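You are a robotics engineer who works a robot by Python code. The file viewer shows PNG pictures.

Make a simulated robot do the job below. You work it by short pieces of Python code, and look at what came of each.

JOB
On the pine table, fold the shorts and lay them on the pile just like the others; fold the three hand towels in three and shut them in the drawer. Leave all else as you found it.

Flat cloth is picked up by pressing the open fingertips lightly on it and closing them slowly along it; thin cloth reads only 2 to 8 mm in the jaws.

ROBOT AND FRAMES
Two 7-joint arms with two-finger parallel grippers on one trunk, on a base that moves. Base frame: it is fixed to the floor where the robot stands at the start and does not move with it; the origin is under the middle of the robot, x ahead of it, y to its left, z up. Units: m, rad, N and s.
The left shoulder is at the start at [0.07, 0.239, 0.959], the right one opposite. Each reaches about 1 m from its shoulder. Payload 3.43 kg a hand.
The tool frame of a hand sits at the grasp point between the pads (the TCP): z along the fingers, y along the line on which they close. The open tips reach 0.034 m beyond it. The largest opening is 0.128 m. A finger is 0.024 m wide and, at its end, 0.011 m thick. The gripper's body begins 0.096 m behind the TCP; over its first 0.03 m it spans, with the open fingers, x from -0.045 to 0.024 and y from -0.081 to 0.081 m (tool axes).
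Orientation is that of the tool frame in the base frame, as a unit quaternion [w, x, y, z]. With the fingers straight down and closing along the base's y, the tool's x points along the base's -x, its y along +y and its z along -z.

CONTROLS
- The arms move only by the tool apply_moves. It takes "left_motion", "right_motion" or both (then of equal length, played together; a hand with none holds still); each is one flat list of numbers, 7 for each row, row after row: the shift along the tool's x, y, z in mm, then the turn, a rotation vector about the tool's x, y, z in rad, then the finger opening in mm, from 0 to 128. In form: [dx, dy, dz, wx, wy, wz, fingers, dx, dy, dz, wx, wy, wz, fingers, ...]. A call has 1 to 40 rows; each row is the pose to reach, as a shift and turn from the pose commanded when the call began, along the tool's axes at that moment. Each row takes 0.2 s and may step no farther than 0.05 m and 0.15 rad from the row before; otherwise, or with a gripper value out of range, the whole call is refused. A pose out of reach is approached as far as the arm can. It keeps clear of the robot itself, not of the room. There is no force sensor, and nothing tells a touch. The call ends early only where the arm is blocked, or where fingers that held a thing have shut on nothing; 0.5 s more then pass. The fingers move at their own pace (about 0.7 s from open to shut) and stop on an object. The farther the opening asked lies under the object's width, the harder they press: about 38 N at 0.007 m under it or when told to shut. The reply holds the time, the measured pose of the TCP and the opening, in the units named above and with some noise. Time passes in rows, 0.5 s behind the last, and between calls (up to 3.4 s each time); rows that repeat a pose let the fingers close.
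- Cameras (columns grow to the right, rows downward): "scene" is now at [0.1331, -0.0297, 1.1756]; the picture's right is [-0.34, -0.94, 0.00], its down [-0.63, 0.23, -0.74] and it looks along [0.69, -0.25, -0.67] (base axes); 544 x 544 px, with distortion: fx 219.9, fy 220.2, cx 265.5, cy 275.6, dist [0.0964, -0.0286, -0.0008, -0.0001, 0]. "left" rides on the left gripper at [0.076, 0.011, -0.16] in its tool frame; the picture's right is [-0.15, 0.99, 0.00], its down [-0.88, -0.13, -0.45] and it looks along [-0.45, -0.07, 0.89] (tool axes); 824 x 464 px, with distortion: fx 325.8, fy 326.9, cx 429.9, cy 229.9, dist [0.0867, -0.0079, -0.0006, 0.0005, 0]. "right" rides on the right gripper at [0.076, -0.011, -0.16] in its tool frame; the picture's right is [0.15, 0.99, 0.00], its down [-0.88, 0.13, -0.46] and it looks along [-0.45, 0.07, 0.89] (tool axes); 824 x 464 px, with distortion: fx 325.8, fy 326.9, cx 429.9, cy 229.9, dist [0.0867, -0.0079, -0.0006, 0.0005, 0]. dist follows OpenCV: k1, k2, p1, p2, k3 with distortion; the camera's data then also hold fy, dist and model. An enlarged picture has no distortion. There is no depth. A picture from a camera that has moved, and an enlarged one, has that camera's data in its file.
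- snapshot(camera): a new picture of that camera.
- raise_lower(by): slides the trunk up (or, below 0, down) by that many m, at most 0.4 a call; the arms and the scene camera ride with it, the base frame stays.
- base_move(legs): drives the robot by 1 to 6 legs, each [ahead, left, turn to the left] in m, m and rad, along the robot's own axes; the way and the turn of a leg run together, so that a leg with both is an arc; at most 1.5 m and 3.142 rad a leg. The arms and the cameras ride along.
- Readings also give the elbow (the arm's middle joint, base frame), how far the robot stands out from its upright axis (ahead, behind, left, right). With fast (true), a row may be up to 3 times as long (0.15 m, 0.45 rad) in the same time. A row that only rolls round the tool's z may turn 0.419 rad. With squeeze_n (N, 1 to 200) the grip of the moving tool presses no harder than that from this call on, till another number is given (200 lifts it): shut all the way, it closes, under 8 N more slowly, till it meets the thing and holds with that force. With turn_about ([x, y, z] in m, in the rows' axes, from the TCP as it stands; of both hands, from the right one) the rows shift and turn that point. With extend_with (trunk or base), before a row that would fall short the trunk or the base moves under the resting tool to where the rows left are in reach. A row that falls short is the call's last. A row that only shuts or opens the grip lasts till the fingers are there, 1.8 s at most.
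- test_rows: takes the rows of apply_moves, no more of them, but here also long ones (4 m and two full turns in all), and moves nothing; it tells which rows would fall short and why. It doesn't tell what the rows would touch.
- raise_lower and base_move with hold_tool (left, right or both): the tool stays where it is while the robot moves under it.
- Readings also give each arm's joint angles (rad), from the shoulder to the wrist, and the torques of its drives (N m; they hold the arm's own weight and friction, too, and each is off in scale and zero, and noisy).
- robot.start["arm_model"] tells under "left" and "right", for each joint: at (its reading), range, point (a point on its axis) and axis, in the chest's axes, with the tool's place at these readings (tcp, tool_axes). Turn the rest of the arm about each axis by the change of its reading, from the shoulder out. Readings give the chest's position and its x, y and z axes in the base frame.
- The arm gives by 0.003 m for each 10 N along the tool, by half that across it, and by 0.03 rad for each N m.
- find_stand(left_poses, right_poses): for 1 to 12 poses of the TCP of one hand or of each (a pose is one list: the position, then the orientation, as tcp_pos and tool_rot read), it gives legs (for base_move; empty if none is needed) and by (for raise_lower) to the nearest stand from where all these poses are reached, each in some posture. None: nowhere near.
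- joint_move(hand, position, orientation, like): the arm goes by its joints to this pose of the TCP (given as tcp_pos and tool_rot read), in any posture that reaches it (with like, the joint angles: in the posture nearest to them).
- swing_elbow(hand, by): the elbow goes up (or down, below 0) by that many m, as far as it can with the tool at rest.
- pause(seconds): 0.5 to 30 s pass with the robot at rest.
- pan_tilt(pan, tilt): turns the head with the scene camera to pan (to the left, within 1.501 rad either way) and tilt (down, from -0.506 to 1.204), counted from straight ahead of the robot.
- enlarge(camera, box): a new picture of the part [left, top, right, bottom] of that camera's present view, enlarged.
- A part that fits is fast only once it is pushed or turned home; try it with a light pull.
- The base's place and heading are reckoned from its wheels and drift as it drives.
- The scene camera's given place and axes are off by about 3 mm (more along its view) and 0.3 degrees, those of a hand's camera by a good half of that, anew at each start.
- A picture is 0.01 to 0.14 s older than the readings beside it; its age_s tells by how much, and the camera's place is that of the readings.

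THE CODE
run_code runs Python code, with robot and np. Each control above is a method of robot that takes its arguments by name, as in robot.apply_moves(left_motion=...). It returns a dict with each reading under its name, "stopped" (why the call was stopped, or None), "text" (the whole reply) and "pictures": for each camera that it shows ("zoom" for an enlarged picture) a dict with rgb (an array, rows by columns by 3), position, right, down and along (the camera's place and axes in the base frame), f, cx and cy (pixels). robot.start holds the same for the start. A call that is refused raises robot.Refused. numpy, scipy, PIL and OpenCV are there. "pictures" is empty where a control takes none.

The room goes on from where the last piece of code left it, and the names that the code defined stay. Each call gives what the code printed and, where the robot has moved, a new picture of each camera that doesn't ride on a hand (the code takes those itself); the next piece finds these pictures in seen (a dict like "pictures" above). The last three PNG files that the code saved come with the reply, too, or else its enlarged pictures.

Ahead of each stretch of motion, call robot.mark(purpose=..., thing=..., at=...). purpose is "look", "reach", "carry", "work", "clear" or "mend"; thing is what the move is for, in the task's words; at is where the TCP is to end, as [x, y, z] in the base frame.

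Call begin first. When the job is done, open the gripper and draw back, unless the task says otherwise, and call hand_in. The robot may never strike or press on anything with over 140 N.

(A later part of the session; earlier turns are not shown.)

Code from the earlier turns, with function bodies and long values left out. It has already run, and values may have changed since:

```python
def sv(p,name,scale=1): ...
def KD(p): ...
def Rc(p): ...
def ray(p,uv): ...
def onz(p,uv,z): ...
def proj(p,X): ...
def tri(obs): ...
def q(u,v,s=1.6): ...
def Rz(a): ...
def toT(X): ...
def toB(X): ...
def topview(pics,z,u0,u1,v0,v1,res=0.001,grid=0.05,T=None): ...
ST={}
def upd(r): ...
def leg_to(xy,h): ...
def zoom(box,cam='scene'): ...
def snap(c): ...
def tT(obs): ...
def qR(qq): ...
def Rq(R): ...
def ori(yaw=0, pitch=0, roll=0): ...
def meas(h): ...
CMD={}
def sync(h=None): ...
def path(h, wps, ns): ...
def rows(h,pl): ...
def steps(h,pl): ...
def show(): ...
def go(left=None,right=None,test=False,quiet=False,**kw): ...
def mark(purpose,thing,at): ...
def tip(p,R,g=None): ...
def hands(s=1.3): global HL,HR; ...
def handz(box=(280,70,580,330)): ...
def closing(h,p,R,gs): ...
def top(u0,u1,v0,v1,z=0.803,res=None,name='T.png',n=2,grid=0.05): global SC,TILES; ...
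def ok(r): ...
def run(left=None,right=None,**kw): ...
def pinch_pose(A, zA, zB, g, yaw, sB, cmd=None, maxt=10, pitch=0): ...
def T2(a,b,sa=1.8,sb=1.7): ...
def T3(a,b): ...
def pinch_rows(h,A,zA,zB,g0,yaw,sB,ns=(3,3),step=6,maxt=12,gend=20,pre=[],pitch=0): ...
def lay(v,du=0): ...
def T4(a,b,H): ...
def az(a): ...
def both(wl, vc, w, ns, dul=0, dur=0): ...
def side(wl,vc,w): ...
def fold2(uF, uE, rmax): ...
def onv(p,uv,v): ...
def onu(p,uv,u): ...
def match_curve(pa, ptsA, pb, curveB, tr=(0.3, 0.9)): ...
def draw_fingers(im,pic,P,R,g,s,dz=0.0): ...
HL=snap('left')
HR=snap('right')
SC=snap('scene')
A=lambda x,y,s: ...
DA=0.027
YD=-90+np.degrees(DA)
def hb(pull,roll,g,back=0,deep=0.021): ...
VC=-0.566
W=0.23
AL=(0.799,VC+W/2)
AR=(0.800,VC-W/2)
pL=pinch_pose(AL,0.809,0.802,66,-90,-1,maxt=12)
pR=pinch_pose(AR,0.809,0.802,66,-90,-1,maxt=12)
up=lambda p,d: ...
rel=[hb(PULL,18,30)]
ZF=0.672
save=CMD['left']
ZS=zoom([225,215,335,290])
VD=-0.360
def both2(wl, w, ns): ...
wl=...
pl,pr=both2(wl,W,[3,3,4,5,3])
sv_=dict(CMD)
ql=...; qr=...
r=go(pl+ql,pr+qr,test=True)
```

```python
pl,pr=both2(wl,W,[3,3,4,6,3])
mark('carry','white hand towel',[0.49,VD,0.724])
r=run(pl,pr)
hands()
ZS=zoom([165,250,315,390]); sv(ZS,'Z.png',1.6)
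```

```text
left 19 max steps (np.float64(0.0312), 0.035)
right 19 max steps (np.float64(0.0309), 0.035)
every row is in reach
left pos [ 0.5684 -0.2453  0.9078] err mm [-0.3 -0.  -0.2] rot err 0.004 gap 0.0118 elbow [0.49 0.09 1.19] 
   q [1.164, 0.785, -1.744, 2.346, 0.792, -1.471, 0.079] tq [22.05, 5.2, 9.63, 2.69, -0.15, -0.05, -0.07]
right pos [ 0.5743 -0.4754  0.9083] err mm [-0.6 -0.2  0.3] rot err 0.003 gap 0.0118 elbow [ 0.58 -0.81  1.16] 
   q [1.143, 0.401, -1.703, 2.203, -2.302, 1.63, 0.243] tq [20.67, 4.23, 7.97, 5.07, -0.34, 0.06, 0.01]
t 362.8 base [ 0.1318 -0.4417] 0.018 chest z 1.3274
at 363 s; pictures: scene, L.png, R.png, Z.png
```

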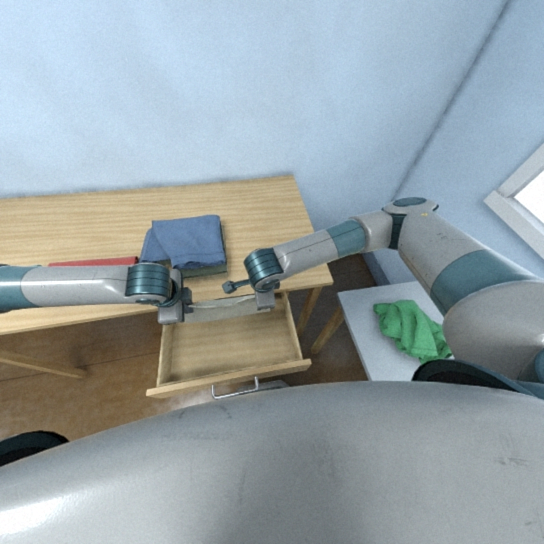

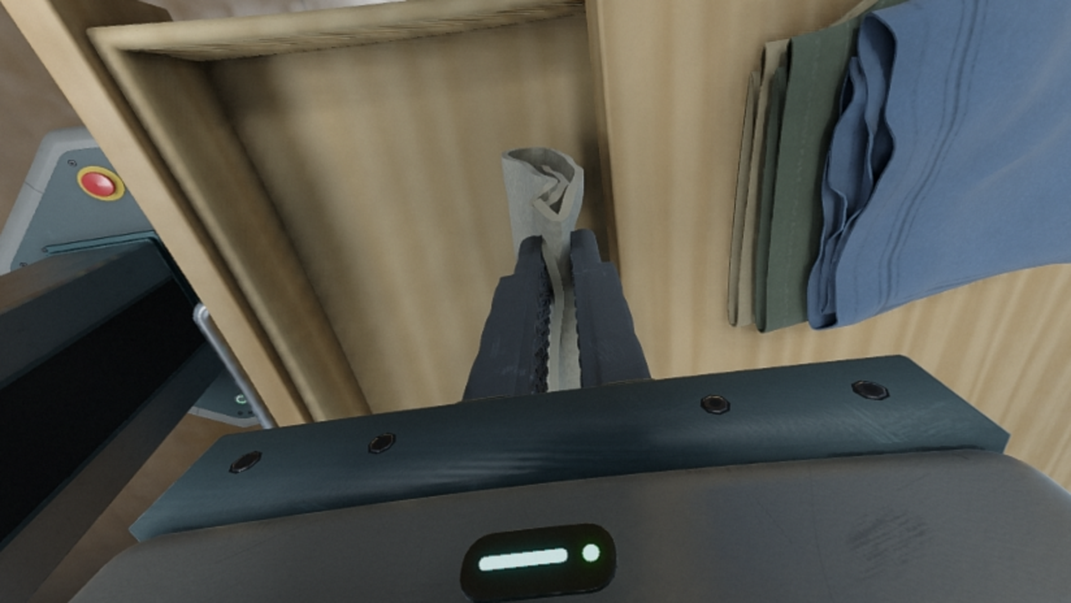

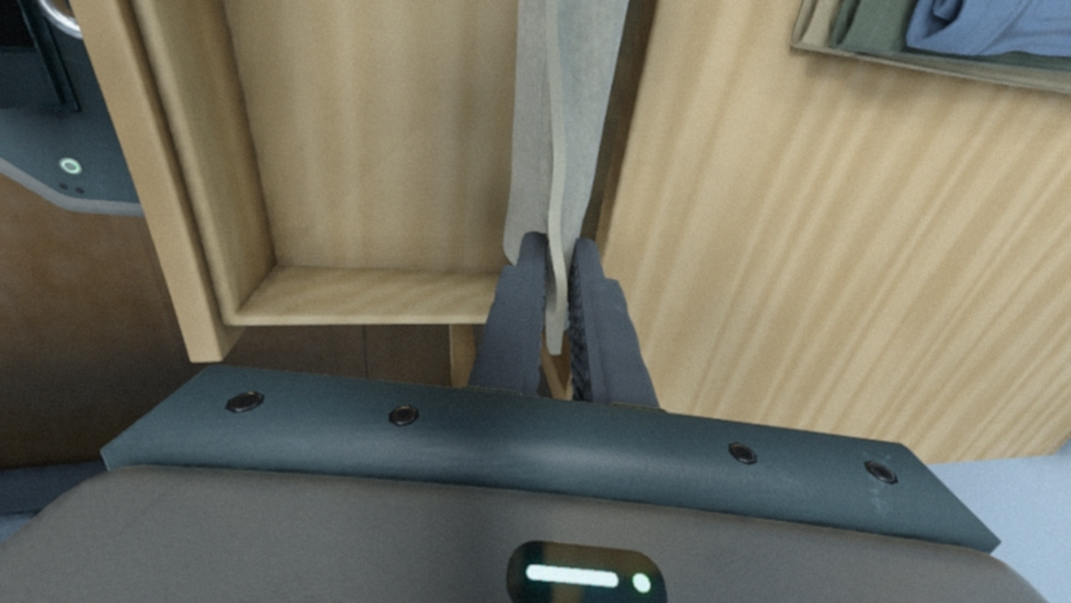

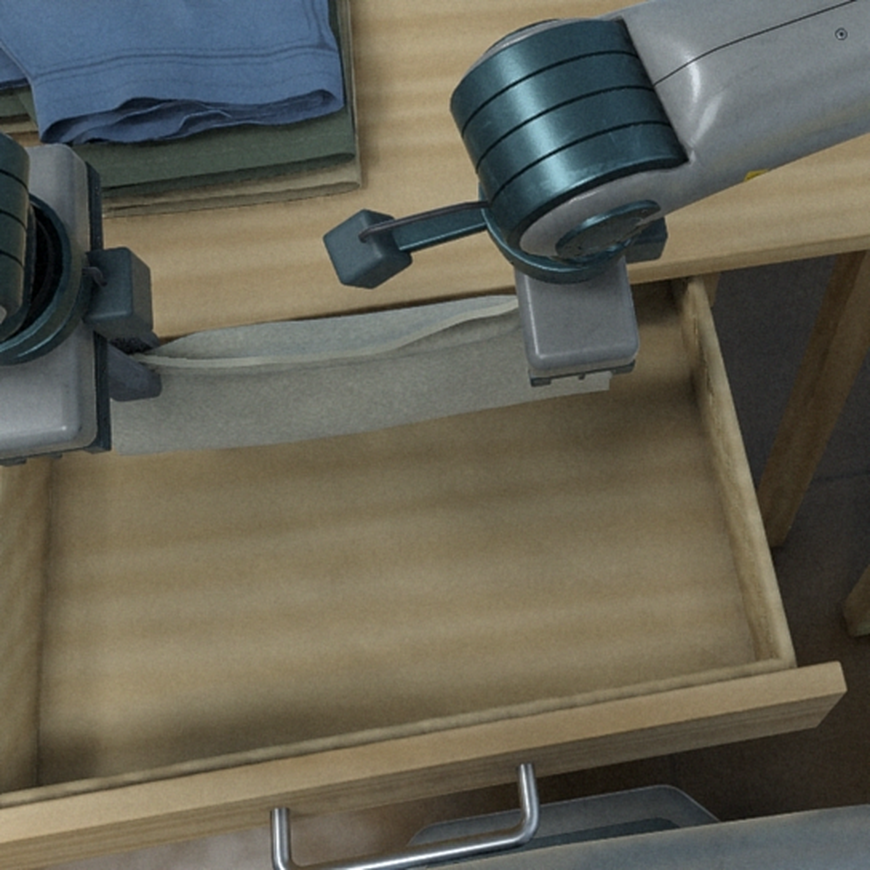

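```python
print('bottom left',tT([(HL,A(503,155,1.3)),(ZS,A(113,455,1.6))]))
print('bottom right',tT([(HR,A(507,255,1.3)),(ZS,A(609,389,1.6))]))
ZL=zoom([360,90,480,200],'left'); sv(ZL,'Z.png',1.2)
print('front wall',toT(onz(HL,[A(208,64,1.3),A(370,410,1.3)],ZF)),toT(onz(HR,[A(277,265,1.3),A(228,10,1.3)],ZF)))
print('rim corner',tT([(HR,A(228,322,1.3)),(ZS,A(790,664,1.6))]),'front top',tT([(HR,A(191,361,1.3)),(ZS,A(846,690,1.6))]))
print('table edge',toT(onz(HL,[A(600,10,1.3),A(622,260,1.3)],0.8)),toT(onz(HR,[A(657,10,1.3),A(607,250,1.3)],0.8)))
```

```text
bottom left (array([ 0.5687, -0.2074,  0.7817]), [0.0001, 0.0001])
bottom right (array([ 0.5699, -0.5085,  0.7906]), [0.0023, 0.0023])
front wall [[ 0.3931 -0.1386  0.672 ]
 [ 0.3979 -0.4497  0.672 ]] [[ 0.3991 -0.5837  0.672 ]
 [ 0.3953 -0.4047  0.672 ]]
rim corner (array([ 0.3993, -0.584 ,  0.7676]), [0.0019, 0.0019]) front top (array([ 0.38  , -0.6096,  0.7758]), [0.0023, 0.0023])
table edge [[ 0.6318 -0.1422  0.8   ]
 [ 0.6371 -0.2866  0.8   ]] [[ 0.6347 -0.361   0.8   ]
 [ 0.6397 -0.4972  0.8   ]]
at 363 s; pictures: Z.png
```

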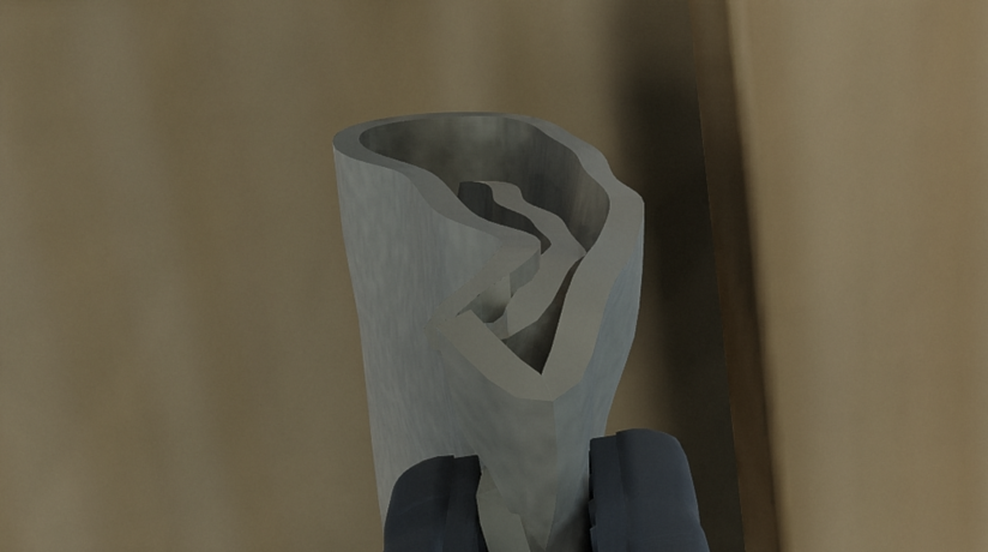

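```python
def lay(z0,u0=0.602,vd=VD,du=0):
    # z0: height of what it is laid on; u0: tips at touch-down
    a=[(u0,vd,z0+0.132,20,0,DA),(u0-0.028,vd,z0+0.104,22,0,DA),(u0-0.072,vd,z0+0.064,21,0,DA),(u0-0.103,vd,z0+0.032,18,0,DA),(u0-0.115,vd,z0+0.017,15,0,DA)]
    t=u0-0.115
    b=[(t-0.008,vd,z0+0.016,14,28,DA),(t-0.018,vd,z0+0.017,9,28,DA),(t-0.032,vd,z0+0.018,3,27,DA),(t-0.047,vd,z0+0.020,-3,26,DA),(t-0.048,vd,z0+0.045,-4,26,DA),(t-0.03,vd,0.80,-3,34,DA),(t+0.02,vd,0.865,0,46,DA)]
    return a,b
a,b=lay(ZF)
pl,pr=both2(a,W,[3,2,2,2,2])
sv_=dict(CMD); CMD['left']=pl[-1];CMD['right']=pr[-1]
ql,qr=both2(b,W,[2,1,1,1,1,3,3]); CMD.update(sv_)
r=go(pl+ql,pr+qr,test=True)
if ok(r):
    r=go(pl,pr)
    hands()
    ZS=zoom([165,250,315,390]); sv(ZS,'Z.png',1.6)
```

```text
left 23 max steps (np.float64(0.031), 0.105)
right 23 max steps (np.float64(0.031), 0.105)
every row is in reach
left pos [ 0.4749 -0.246   0.7237] err mm [-0.2 -0.7  1.9] rot err 0.007 gap 0.012 elbow [0.43 0.07 1.08] 
   q [0.789, 0.724, -1.927, 2.135, 0.276, -1.312, 0.215] tq [14.89, 8.99, 5.23, 2.93, 0.33, 0.2, -0.14]
right pos [ 0.4806 -0.4752  0.7236] err mm [-0.7  0.   1.8] rot err 0.008 gap 0.0123 elbow [ 0.5  -0.79  1.04] 
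   q [0.817, 0.358, -1.944, 2.002, -2.761, 1.475, 0.333] tq [14.02, 4.71, 4.96, 6.24, 0.3, -0.08, 0.03]
t 365.8 base [ 0.1318 -0.4417] 0.018 chest z 1.3274
at 366 s; pictures: scene, L.png, R.png, Z.png
```

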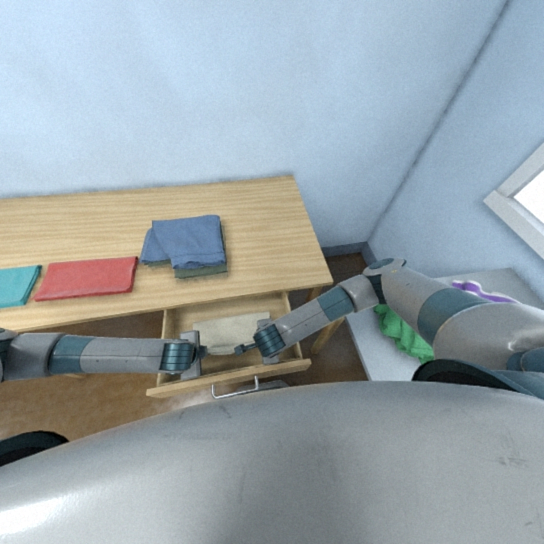

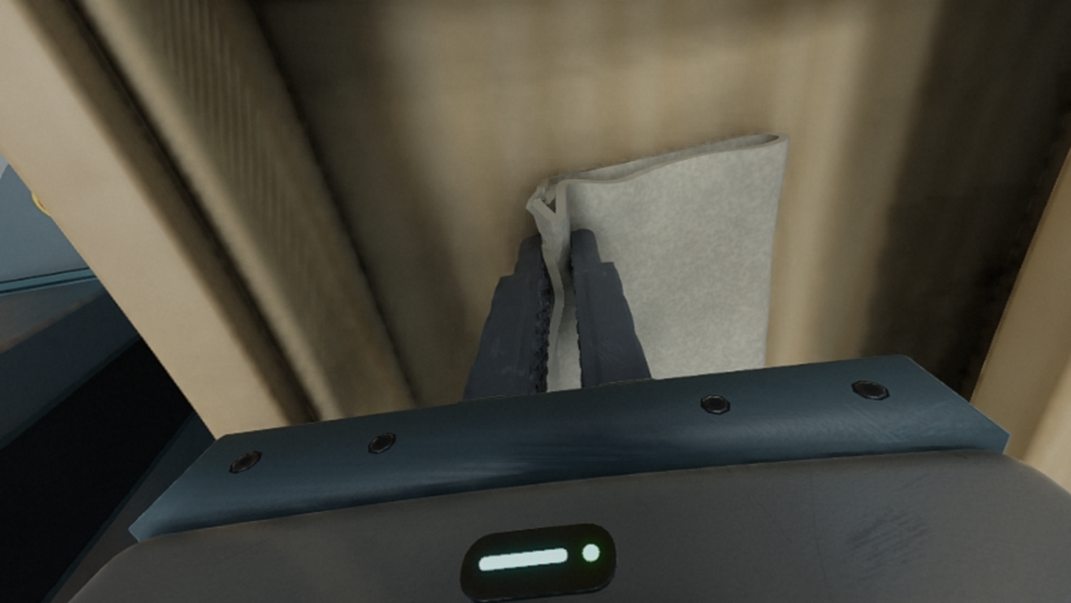

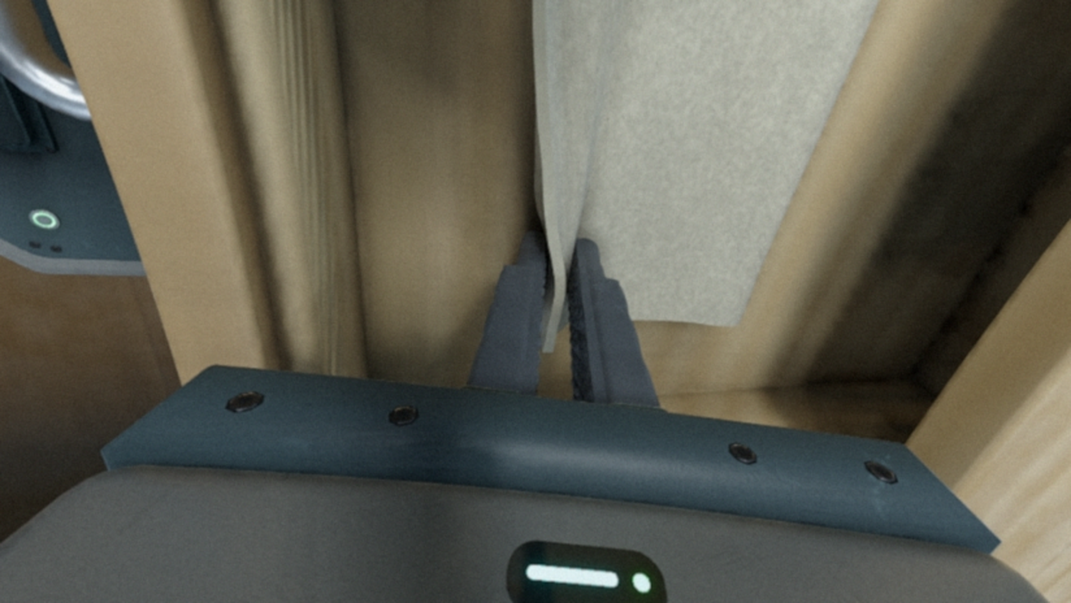

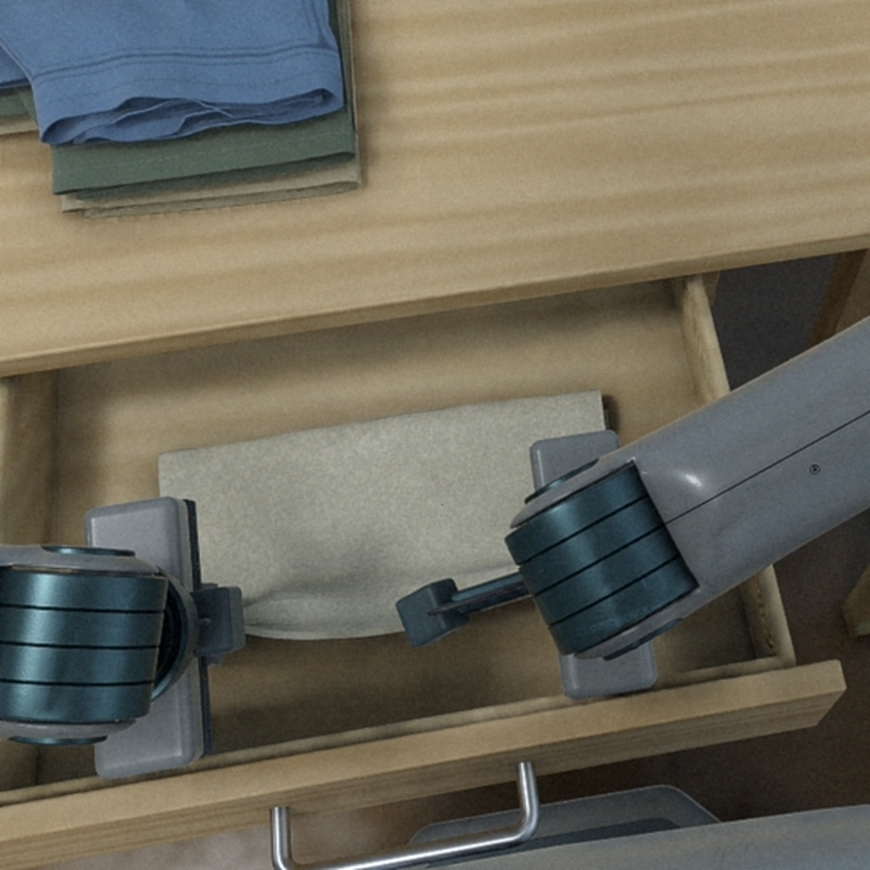

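```python
print(tT([(HL,A(788,137,1.3)),(ZS,A(159,453,1.6))]),tT([(HR,A(738,325,1.3)),(ZS,A(602,392,1.6))]))
ZF=0.674
def letgo(z0,t,vd=VD):
    return [(t-0.008,vd,z0+0.018,14,28,DA),(t-0.018,vd,z0+0.020,9,28,DA),(t-0.032,vd,z0+0.021,3,27,DA),(t-0.046,vd,z0+0.023,-3,26,DA),(t-0.047,vd,z0+0.048,-4,26,DA),(t-0.03,vd,0.80,-3,34,DA),(t+0.03,vd,0.865,0,46,DA)]
ql,qr=both2(letgo(ZF,0.487),W,[2,1,1,1,1,3,3])
mark('clear','white hand towel',[0.517,VD,0.90])
r=run(ql,qr)
hands()
top(0.35,0.75,-0.65,-0.08,z=0.688)
```

```text
(array([ 0.6025, -0.2095,  0.6941]), [0.0001, 0.0001]) (array([ 0.6071, -0.5099,  0.6937]), [0.0003, 0.0003])
left 12 max steps (np.float64(0.0321), 0.105)
right 12 max steps (np.float64(0.0321), 0.105)
every row is in reach
left pos [ 0.5133 -0.2451  0.8993] err mm [-0.6 -0.   0.3] rot err 0.007 gap 0.0462 elbow [0.49 0.09 1.2 ] 
   q [1.173, 0.789, -1.756, 2.339, 1.04, -1.438, 0.052] tq [22.4, 3.94, 9.94, 2.9, 0.12, 0.1, 0.03]
right pos [ 0.5193 -0.4754  0.8996] err mm [-0.8 -0.4  0.6] rot err 0.005 gap 0.0465 elbow [ 0.58 -0.81  1.15] 
   q [1.129, 0.4, -1.688, 2.192, -2.07, 1.583, 0.236] tq [20.98, 4.11, 8.33, 5.24, 0.06, -0.06, 0.03]
t 369.1 base [ 0.1318 -0.4417] 0.018 chest z 1.3272
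at 369 s; pictures: scene, L.png, R.png, T.png
```

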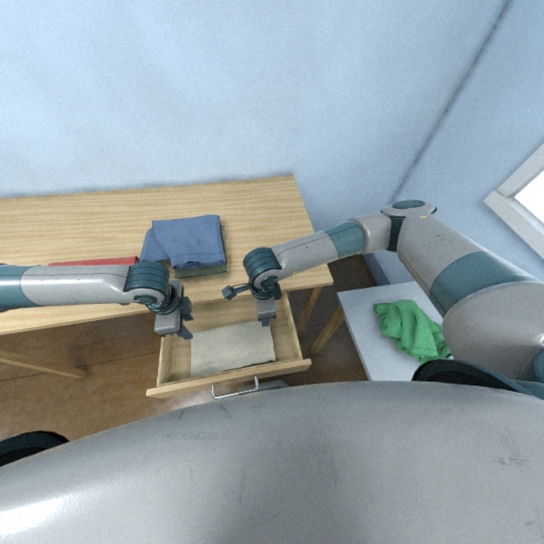

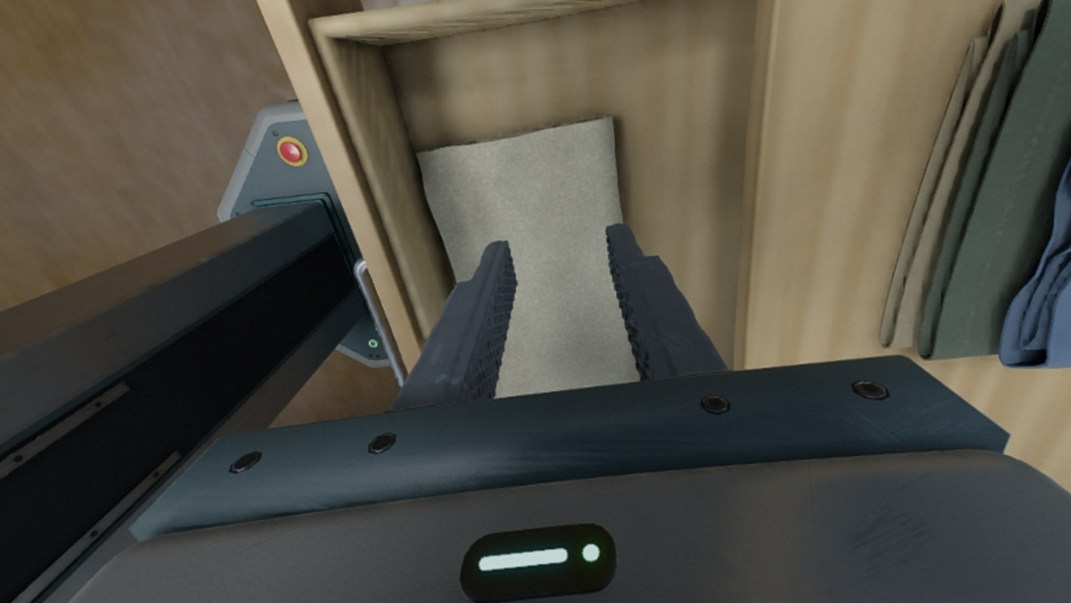

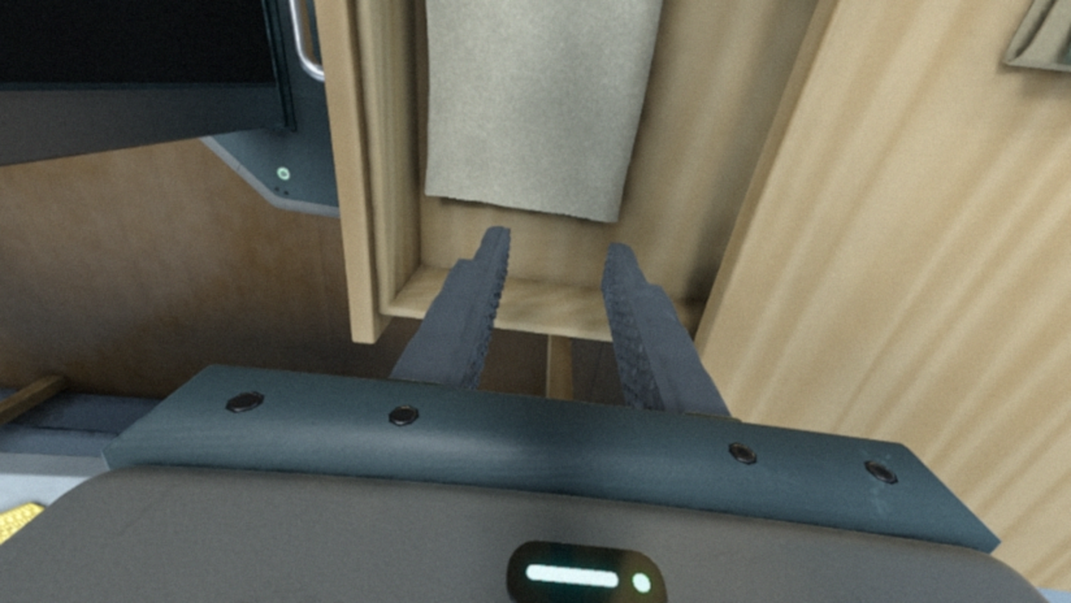

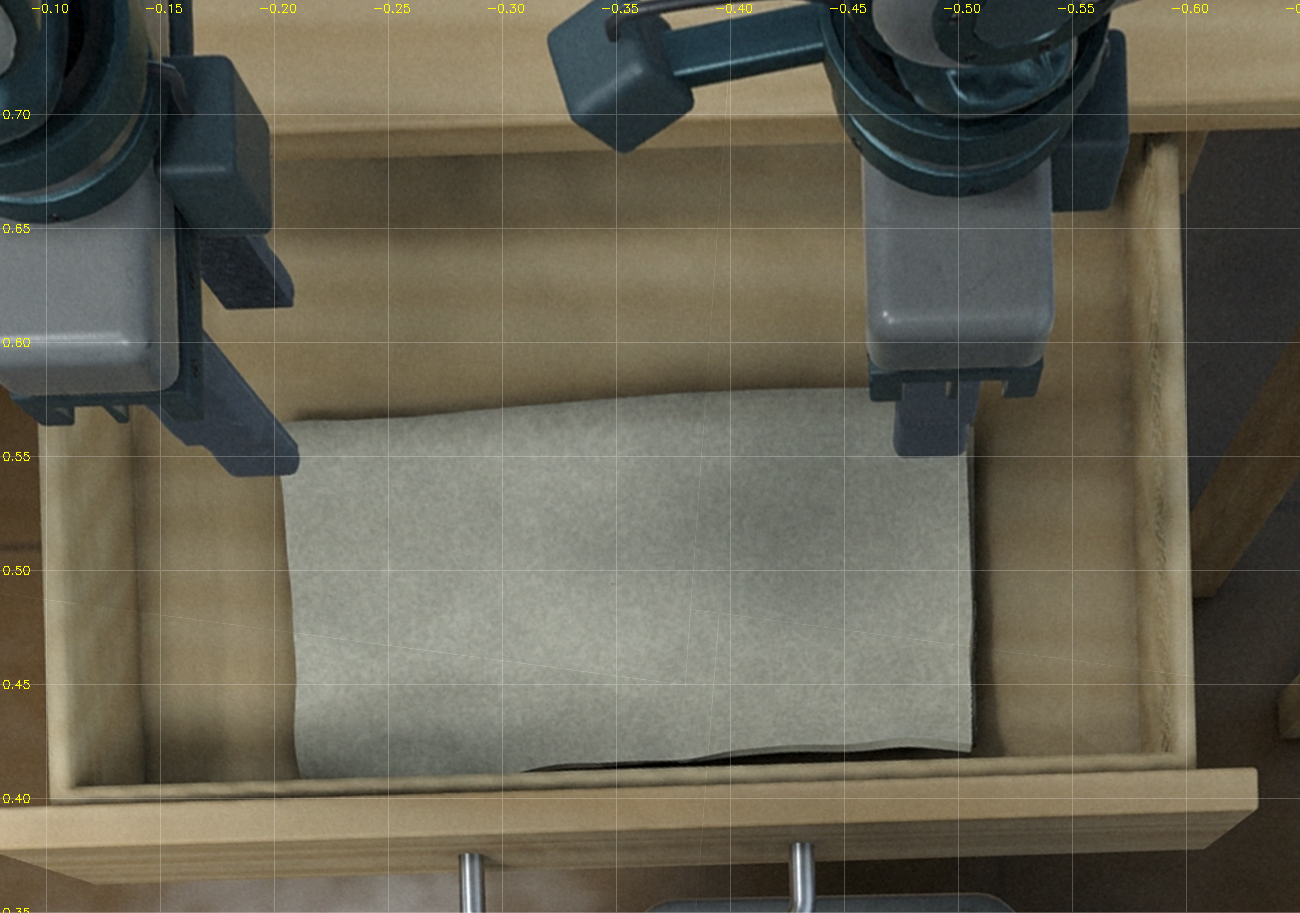

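```python
SCw=SC
for nm,pic,uv in (('NL',HL,A(417,153,1.3)),('FL',HL,A(613,117,1.3)),('NR',HR,A(425,194,1.3)),('FR',HR,A(618,222,1.3))):
    print(nm,[toT(onz(pic,[uv],z))[0].round(4).tolist() for z in (0.685,0.695,0.705)])
def emu(bv,vc,un,pick=True,layit=True):
    d=bv-toT([*ST['robot x, y, heading'][:2],0])[1]
    wl=[]
    if pick: wl+=[(un-0.05,vc,0.88,6,0,0),(un+0.02,vc,0.806,6,0,0),(un+0.04,vc,0.806,12,0,0),(un+0.04,vc,0.875,10,0,0),(un,vc,0.945,6,0,0),(0.63,vc-0.05,0.955,4,0,0)]
    if layit: wl+=[(0.59,VD+0.06,0.93,8,0,DA),(0.58,VD,0.875,14,0,DA),(0.59,VD,0.82,20,0,DA),(0.47,VD,0.706,15,0,DA),(0.44,VD,0.72,0,0,DA),(0.47,VD,0.81,-3,0,DA),(0.52,VD,0.865,0,0,DA)]
    wl=[(x[0],x[1]-d)+x[2:] for x in wl]
    pl,pr=both2(wl,W,[2]*len(wl)); print(bv); return ok(go(pl,pr,test=True))
for bv in (-0.16,-0.12,-0.08): emu(bv,0.134,0.71)
```

```text
NL [[0.3987, -0.2125, 0.685], [0.402, -0.2113, 0.695], [0.4054, -0.2101, 0.705]]
FL [[0.5621, -0.2035, 0.685], [0.5611, -0.2026, 0.695], [0.5601, -0.2016, 0.705]]
NR [[0.4054, -0.509, 0.685], [0.4081, -0.5061, 0.695], [0.4108, -0.5031, 0.705]]
FR [[0.5774, -0.5035, 0.685], [0.5755, -0.5007, 0.695], [0.5736, -0.4979, 0.705]]
-0.16
left 26 max steps (np.float64(0.1956), 0.131)
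right 26 max steps (np.float64(0.1953), 0.131)
every row is in reach
-0.12
left 26 max steps (np.float64(0.1956), 0.131)
right 26 max steps (np.float64(0.1953), 0.131)
every row is in reach
-0.08
left 26 max steps (np.float64(0.1956), 0.131)
right 26 max steps (np.float64(0.1953), 0.131)
every row is in reach
at 369 s; pictures: scene
```

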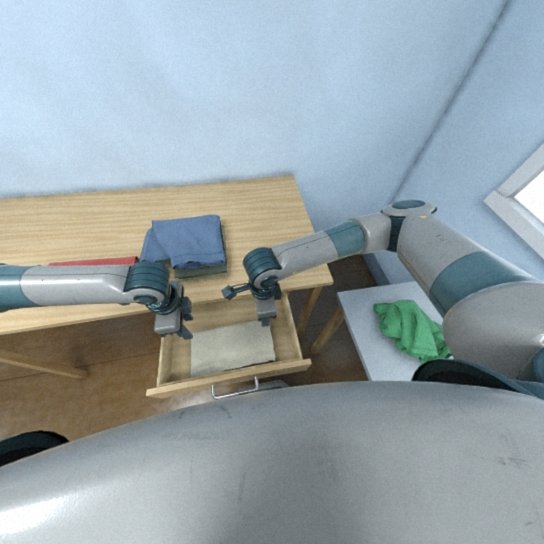

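```python
mark('reach','red hand towel',[0.70,0.134,0.85])
r=upd(robot.base_move(legs=[[0,0.32,0]])); print(r['stopped']); sync(); show()
top(0.55,1.0,-0.15,0.65,z=0.808,grid=0.05,name='T1.png')
top(0.33,0.72,-0.65,-0.08,z=0.692,name='T2.png')
```

```text
None
left pos [0.5061 0.0852 0.8996] err mm [0. 0. 0.] rot err 0.000 gap 0.0462 elbow [0.48 0.42 1.2 ] 
   q [1.173, 0.787, -1.756, 2.339, 1.038, -1.44, 0.054] tq [21.59, 6.02, 8.71, 3.31, 0.07, 0.12, -0.03]
right pos [ 0.5137 -0.1449  0.8993] err mm [0. 0. 0.] rot err 0.000 gap 0.0465 elbow [ 0.57 -0.48  1.15] 
   q [1.129, 0.401, -1.688, 2.192, -2.072, 1.581, 0.234] tq [20.34, 2.65, 8.69, 4.64, 0.09, -0.1, 0.07]
t 371.4 base [ 0.1275 -0.1118] 0.023 chest z 1.3272
at 371 s; pictures: scene, T1.png, T2.png
```

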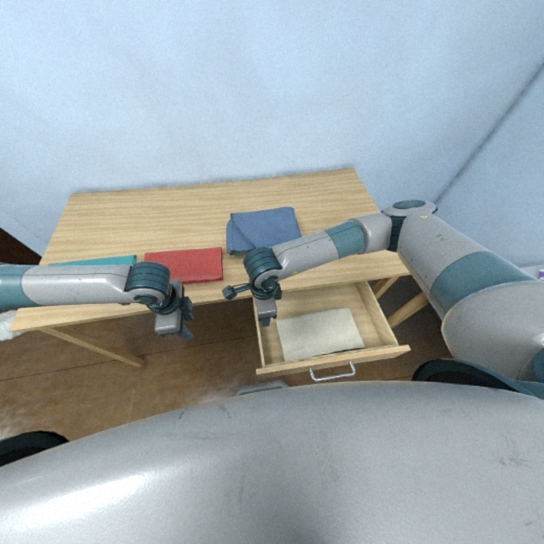

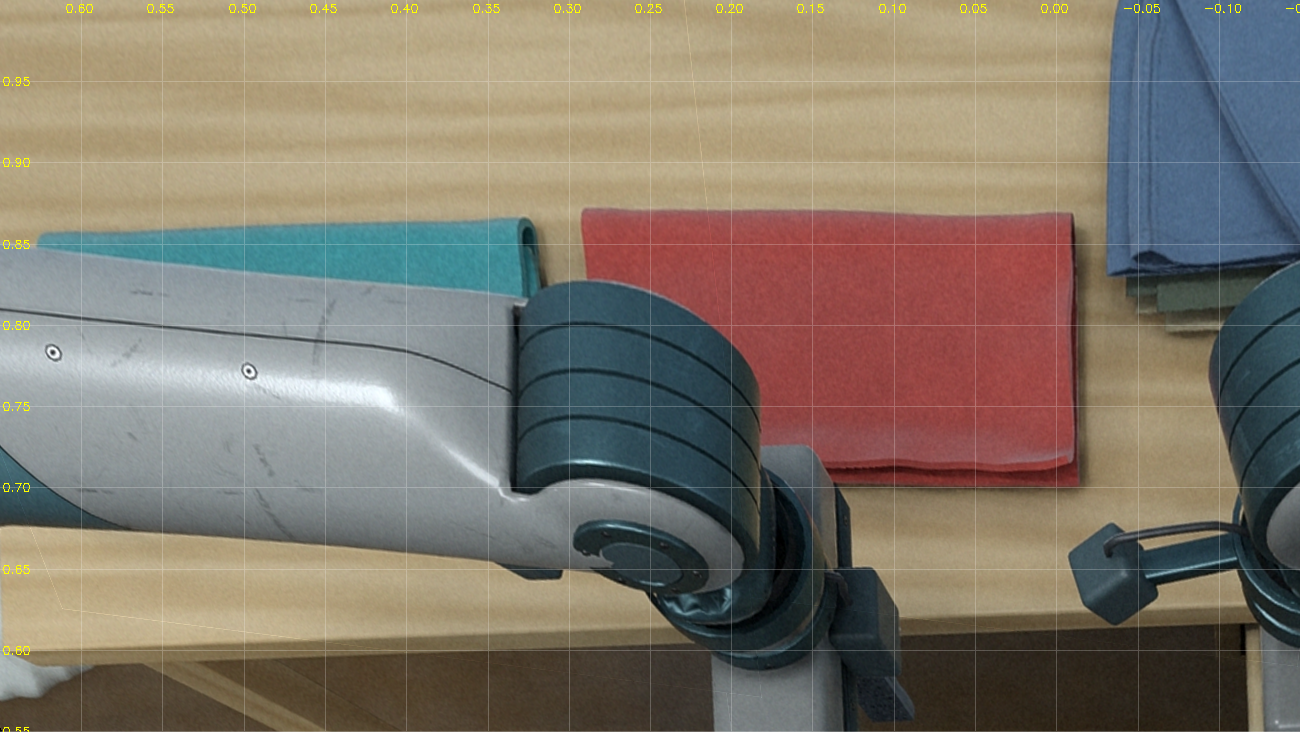

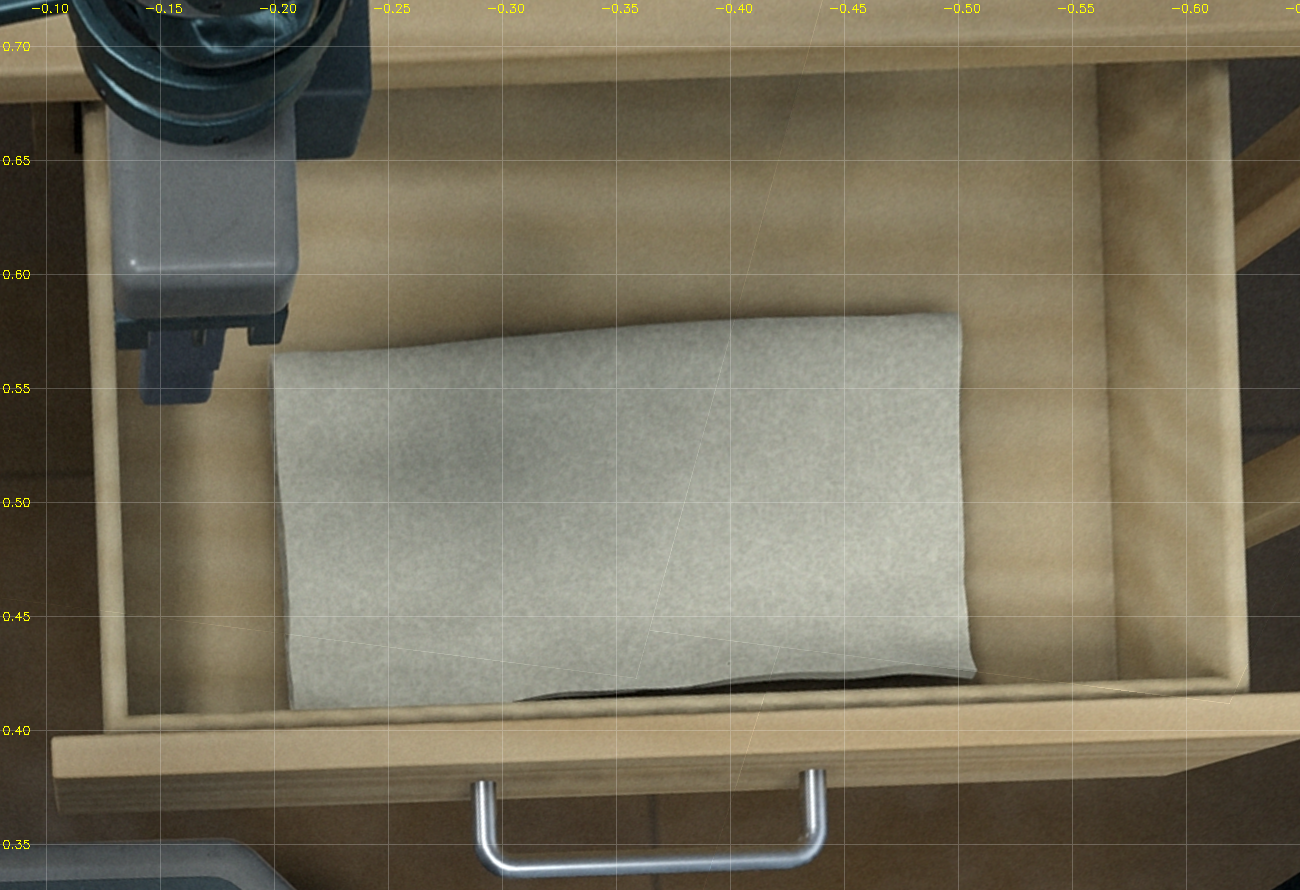

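```python
DA=0.033; VD=-0.352
VC=0.138
AL=(0.753,VC+W/2);AR=(0.752,VC-W/2)
pL=pinch_pose(AL,0.810,0.802,66,-90,-1,maxt=12);pR=pinch_pose(AR,0.810,0.802,66,-90,-1,maxt=12)
pl=path('left',[tip([0.67,VC+W/2-0.03,0.87],ori(-90,0,5),64),up(pL,0.035)],[6,3])
pr=path('right',[tip([0.67,VC-W/2-0.03,0.87],ori(-90,0,5),64),up(pR,0.035)],[6,3])
mark('reach','red hand towel',pL[0])
r=run(pl,pr)
hands()
top(0.55,1.0,-0.15,0.65,z=0.808,grid=0.05,name='T1.png')
```

```text
left 9 max steps (np.float64(0.0446), 0.016)
right 9 max steps (np.float64(0.0433), 0.016)
every row is in reach
left pos [0.7155 0.2556 0.8741] err mm [-0.6  2.6 -0.6] rot err 0.004 gap 0.0672 elbow [0.45 0.46 1.24] 
   q [1.246, 0.932, -1.702, 1.726, 1.201, -1.138, -0.705] tq [26.22, 6.73, 12.02, 0.92, 0.04, 0.17, 0.0]
right pos [0.7153 0.0248 0.8742] err mm [ 0.2  1.8 -0.5] rot err 0.002 gap 0.0644 elbow [ 0.6  -0.3   1.17] 
   q [1.194, -0.01, -1.632, 1.333, -2.054, 1.414, -0.145] tq [26.32, 0.31, 9.23, 3.36, -0.08, -0.26, -0.01]
t 374.4 base [ 0.1274 -0.1113] 0.025 chest z 1.3282
at 374 s; pictures: scene, L.png, R.png, T1.png
```

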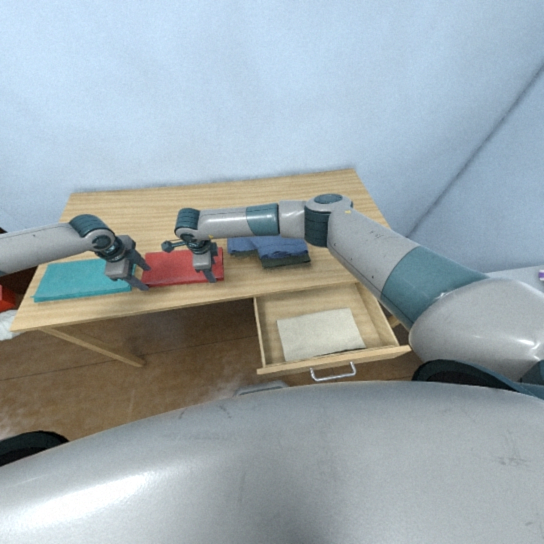

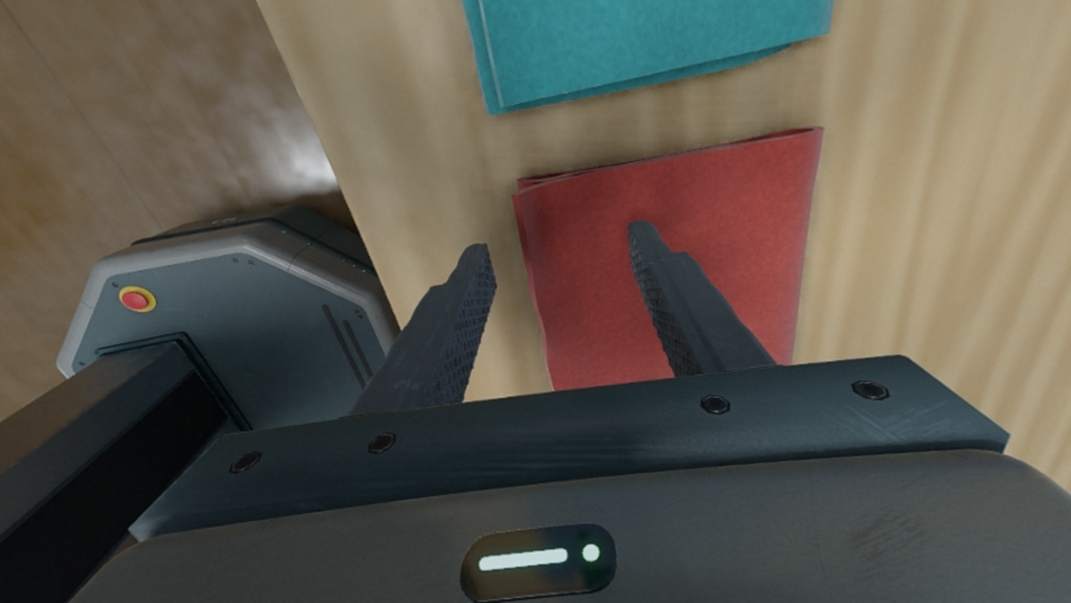

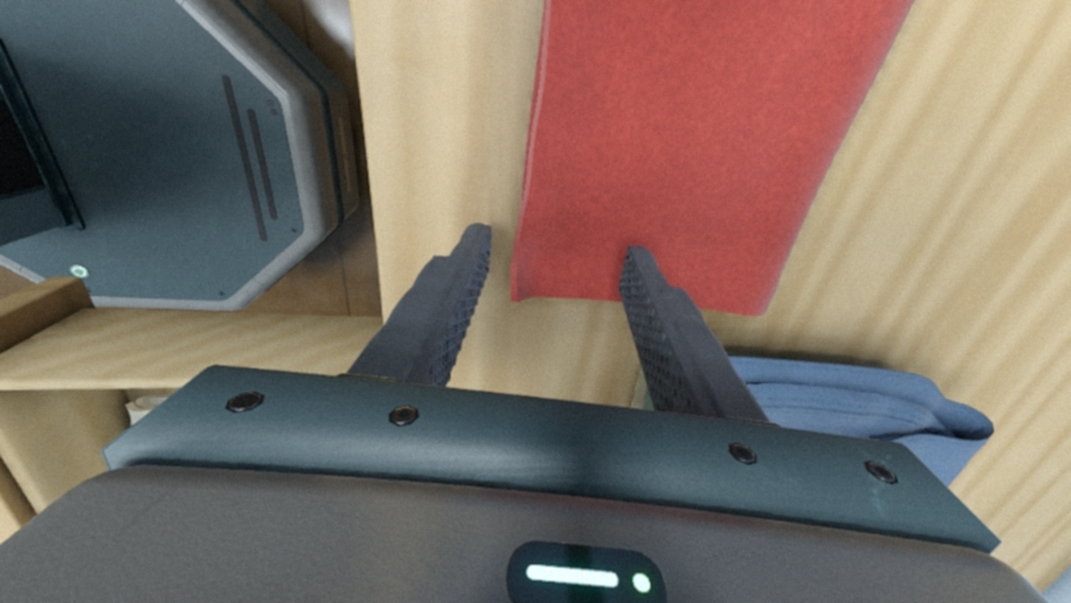

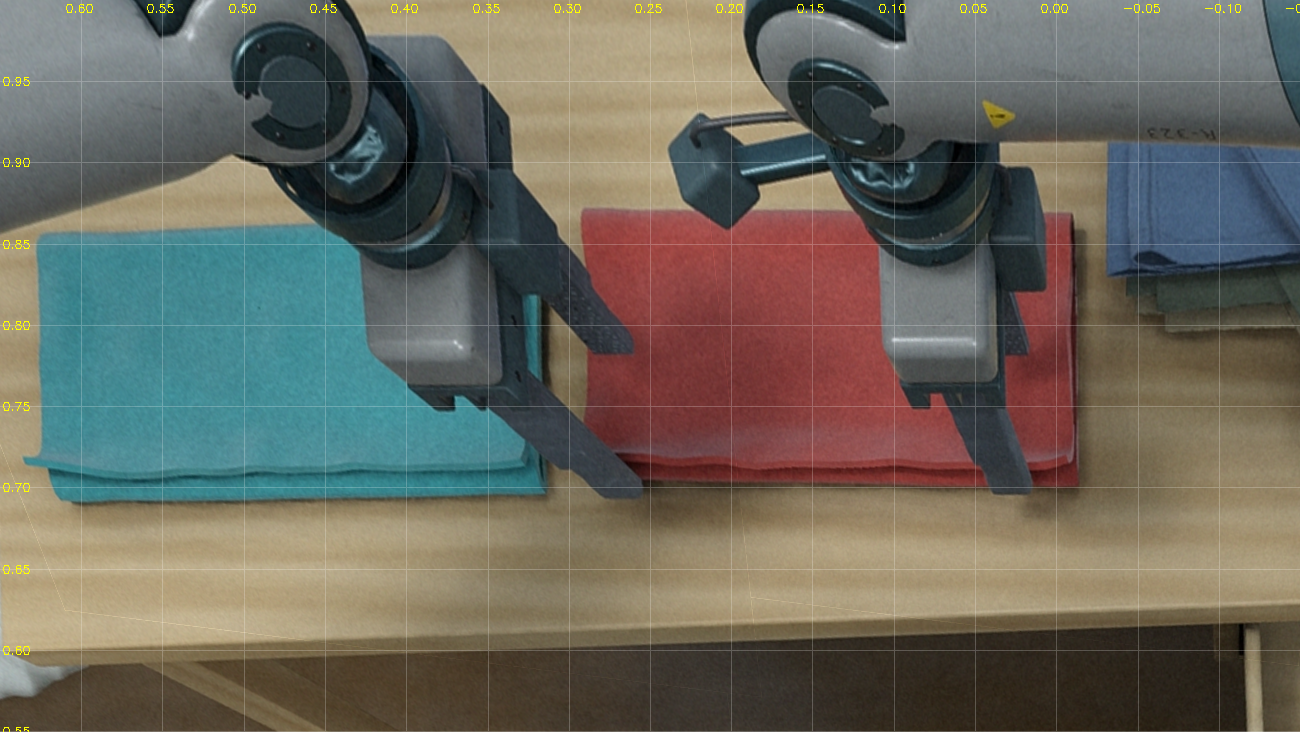

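```python
print(toT(onz(HL,[A(513,197,1.3),A(519,181,1.3),A(533,290,1.3)],0.815)), toT(onz(HR,[A(512,299,1.3),A(528,130,1.3)],0.815)))
AL=(0.755,VC+W/2);AR=(0.752,VC-W/2)
pl=pinch_rows('left',AL,0.810,0.802,66,-90,-1,ns=(1,2),step=6,maxt=12,gend=24)
pr=pinch_rows('right',AR,0.810,0.802,66,-90,-1,ns=(1,2),step=6,maxt=12,gend=24)
r=run(pl,pr)
hands()
ZS=zoom([115,225,235,305]); sv(ZS,'Z.png',1.6)
```

```text
[[0.704  0.2822 0.815 ]
 [0.7086 0.2894 0.815 ]
 [0.7048 0.229  0.815 ]] [[ 0.7003 -0.0133  0.815 ]
 [ 0.6993  0.0771  0.815 ]]
left 12 max steps (np.float64(0.0151), 0.024)
right 12 max steps (np.float64(0.015), 0.024)
every row is in reach
left pos [0.7385 0.2543 0.8447] err mm [0.4 1.3 3.5] rot err 0.007 gap 0.012 elbow [0.45 0.45 1.22] 
   q [1.201, 0.899, -1.712, 1.655, 1.11, -1.023, -0.688] tq [21.66, 6.07, 7.77, -0.27, -0.01, 0.08, -0.1]
right pos [0.7345 0.0252 0.8431] err mm [-0.6  2.2  1.9] rot err 0.005 gap 0.0123 elbow [ 0.59 -0.29  1.16] 
   q [1.162, -0.03, -1.679, 1.265, -2.152, 1.333, -0.145] tq [24.55, 0.57, 7.36, 2.71, -0.35, -0.06, 0.06]
t 377.5 base [ 0.1274 -0.1113] 0.025 chest z 1.3281
at 378 s; pictures: scene, L.png, R.png, Z.png
```

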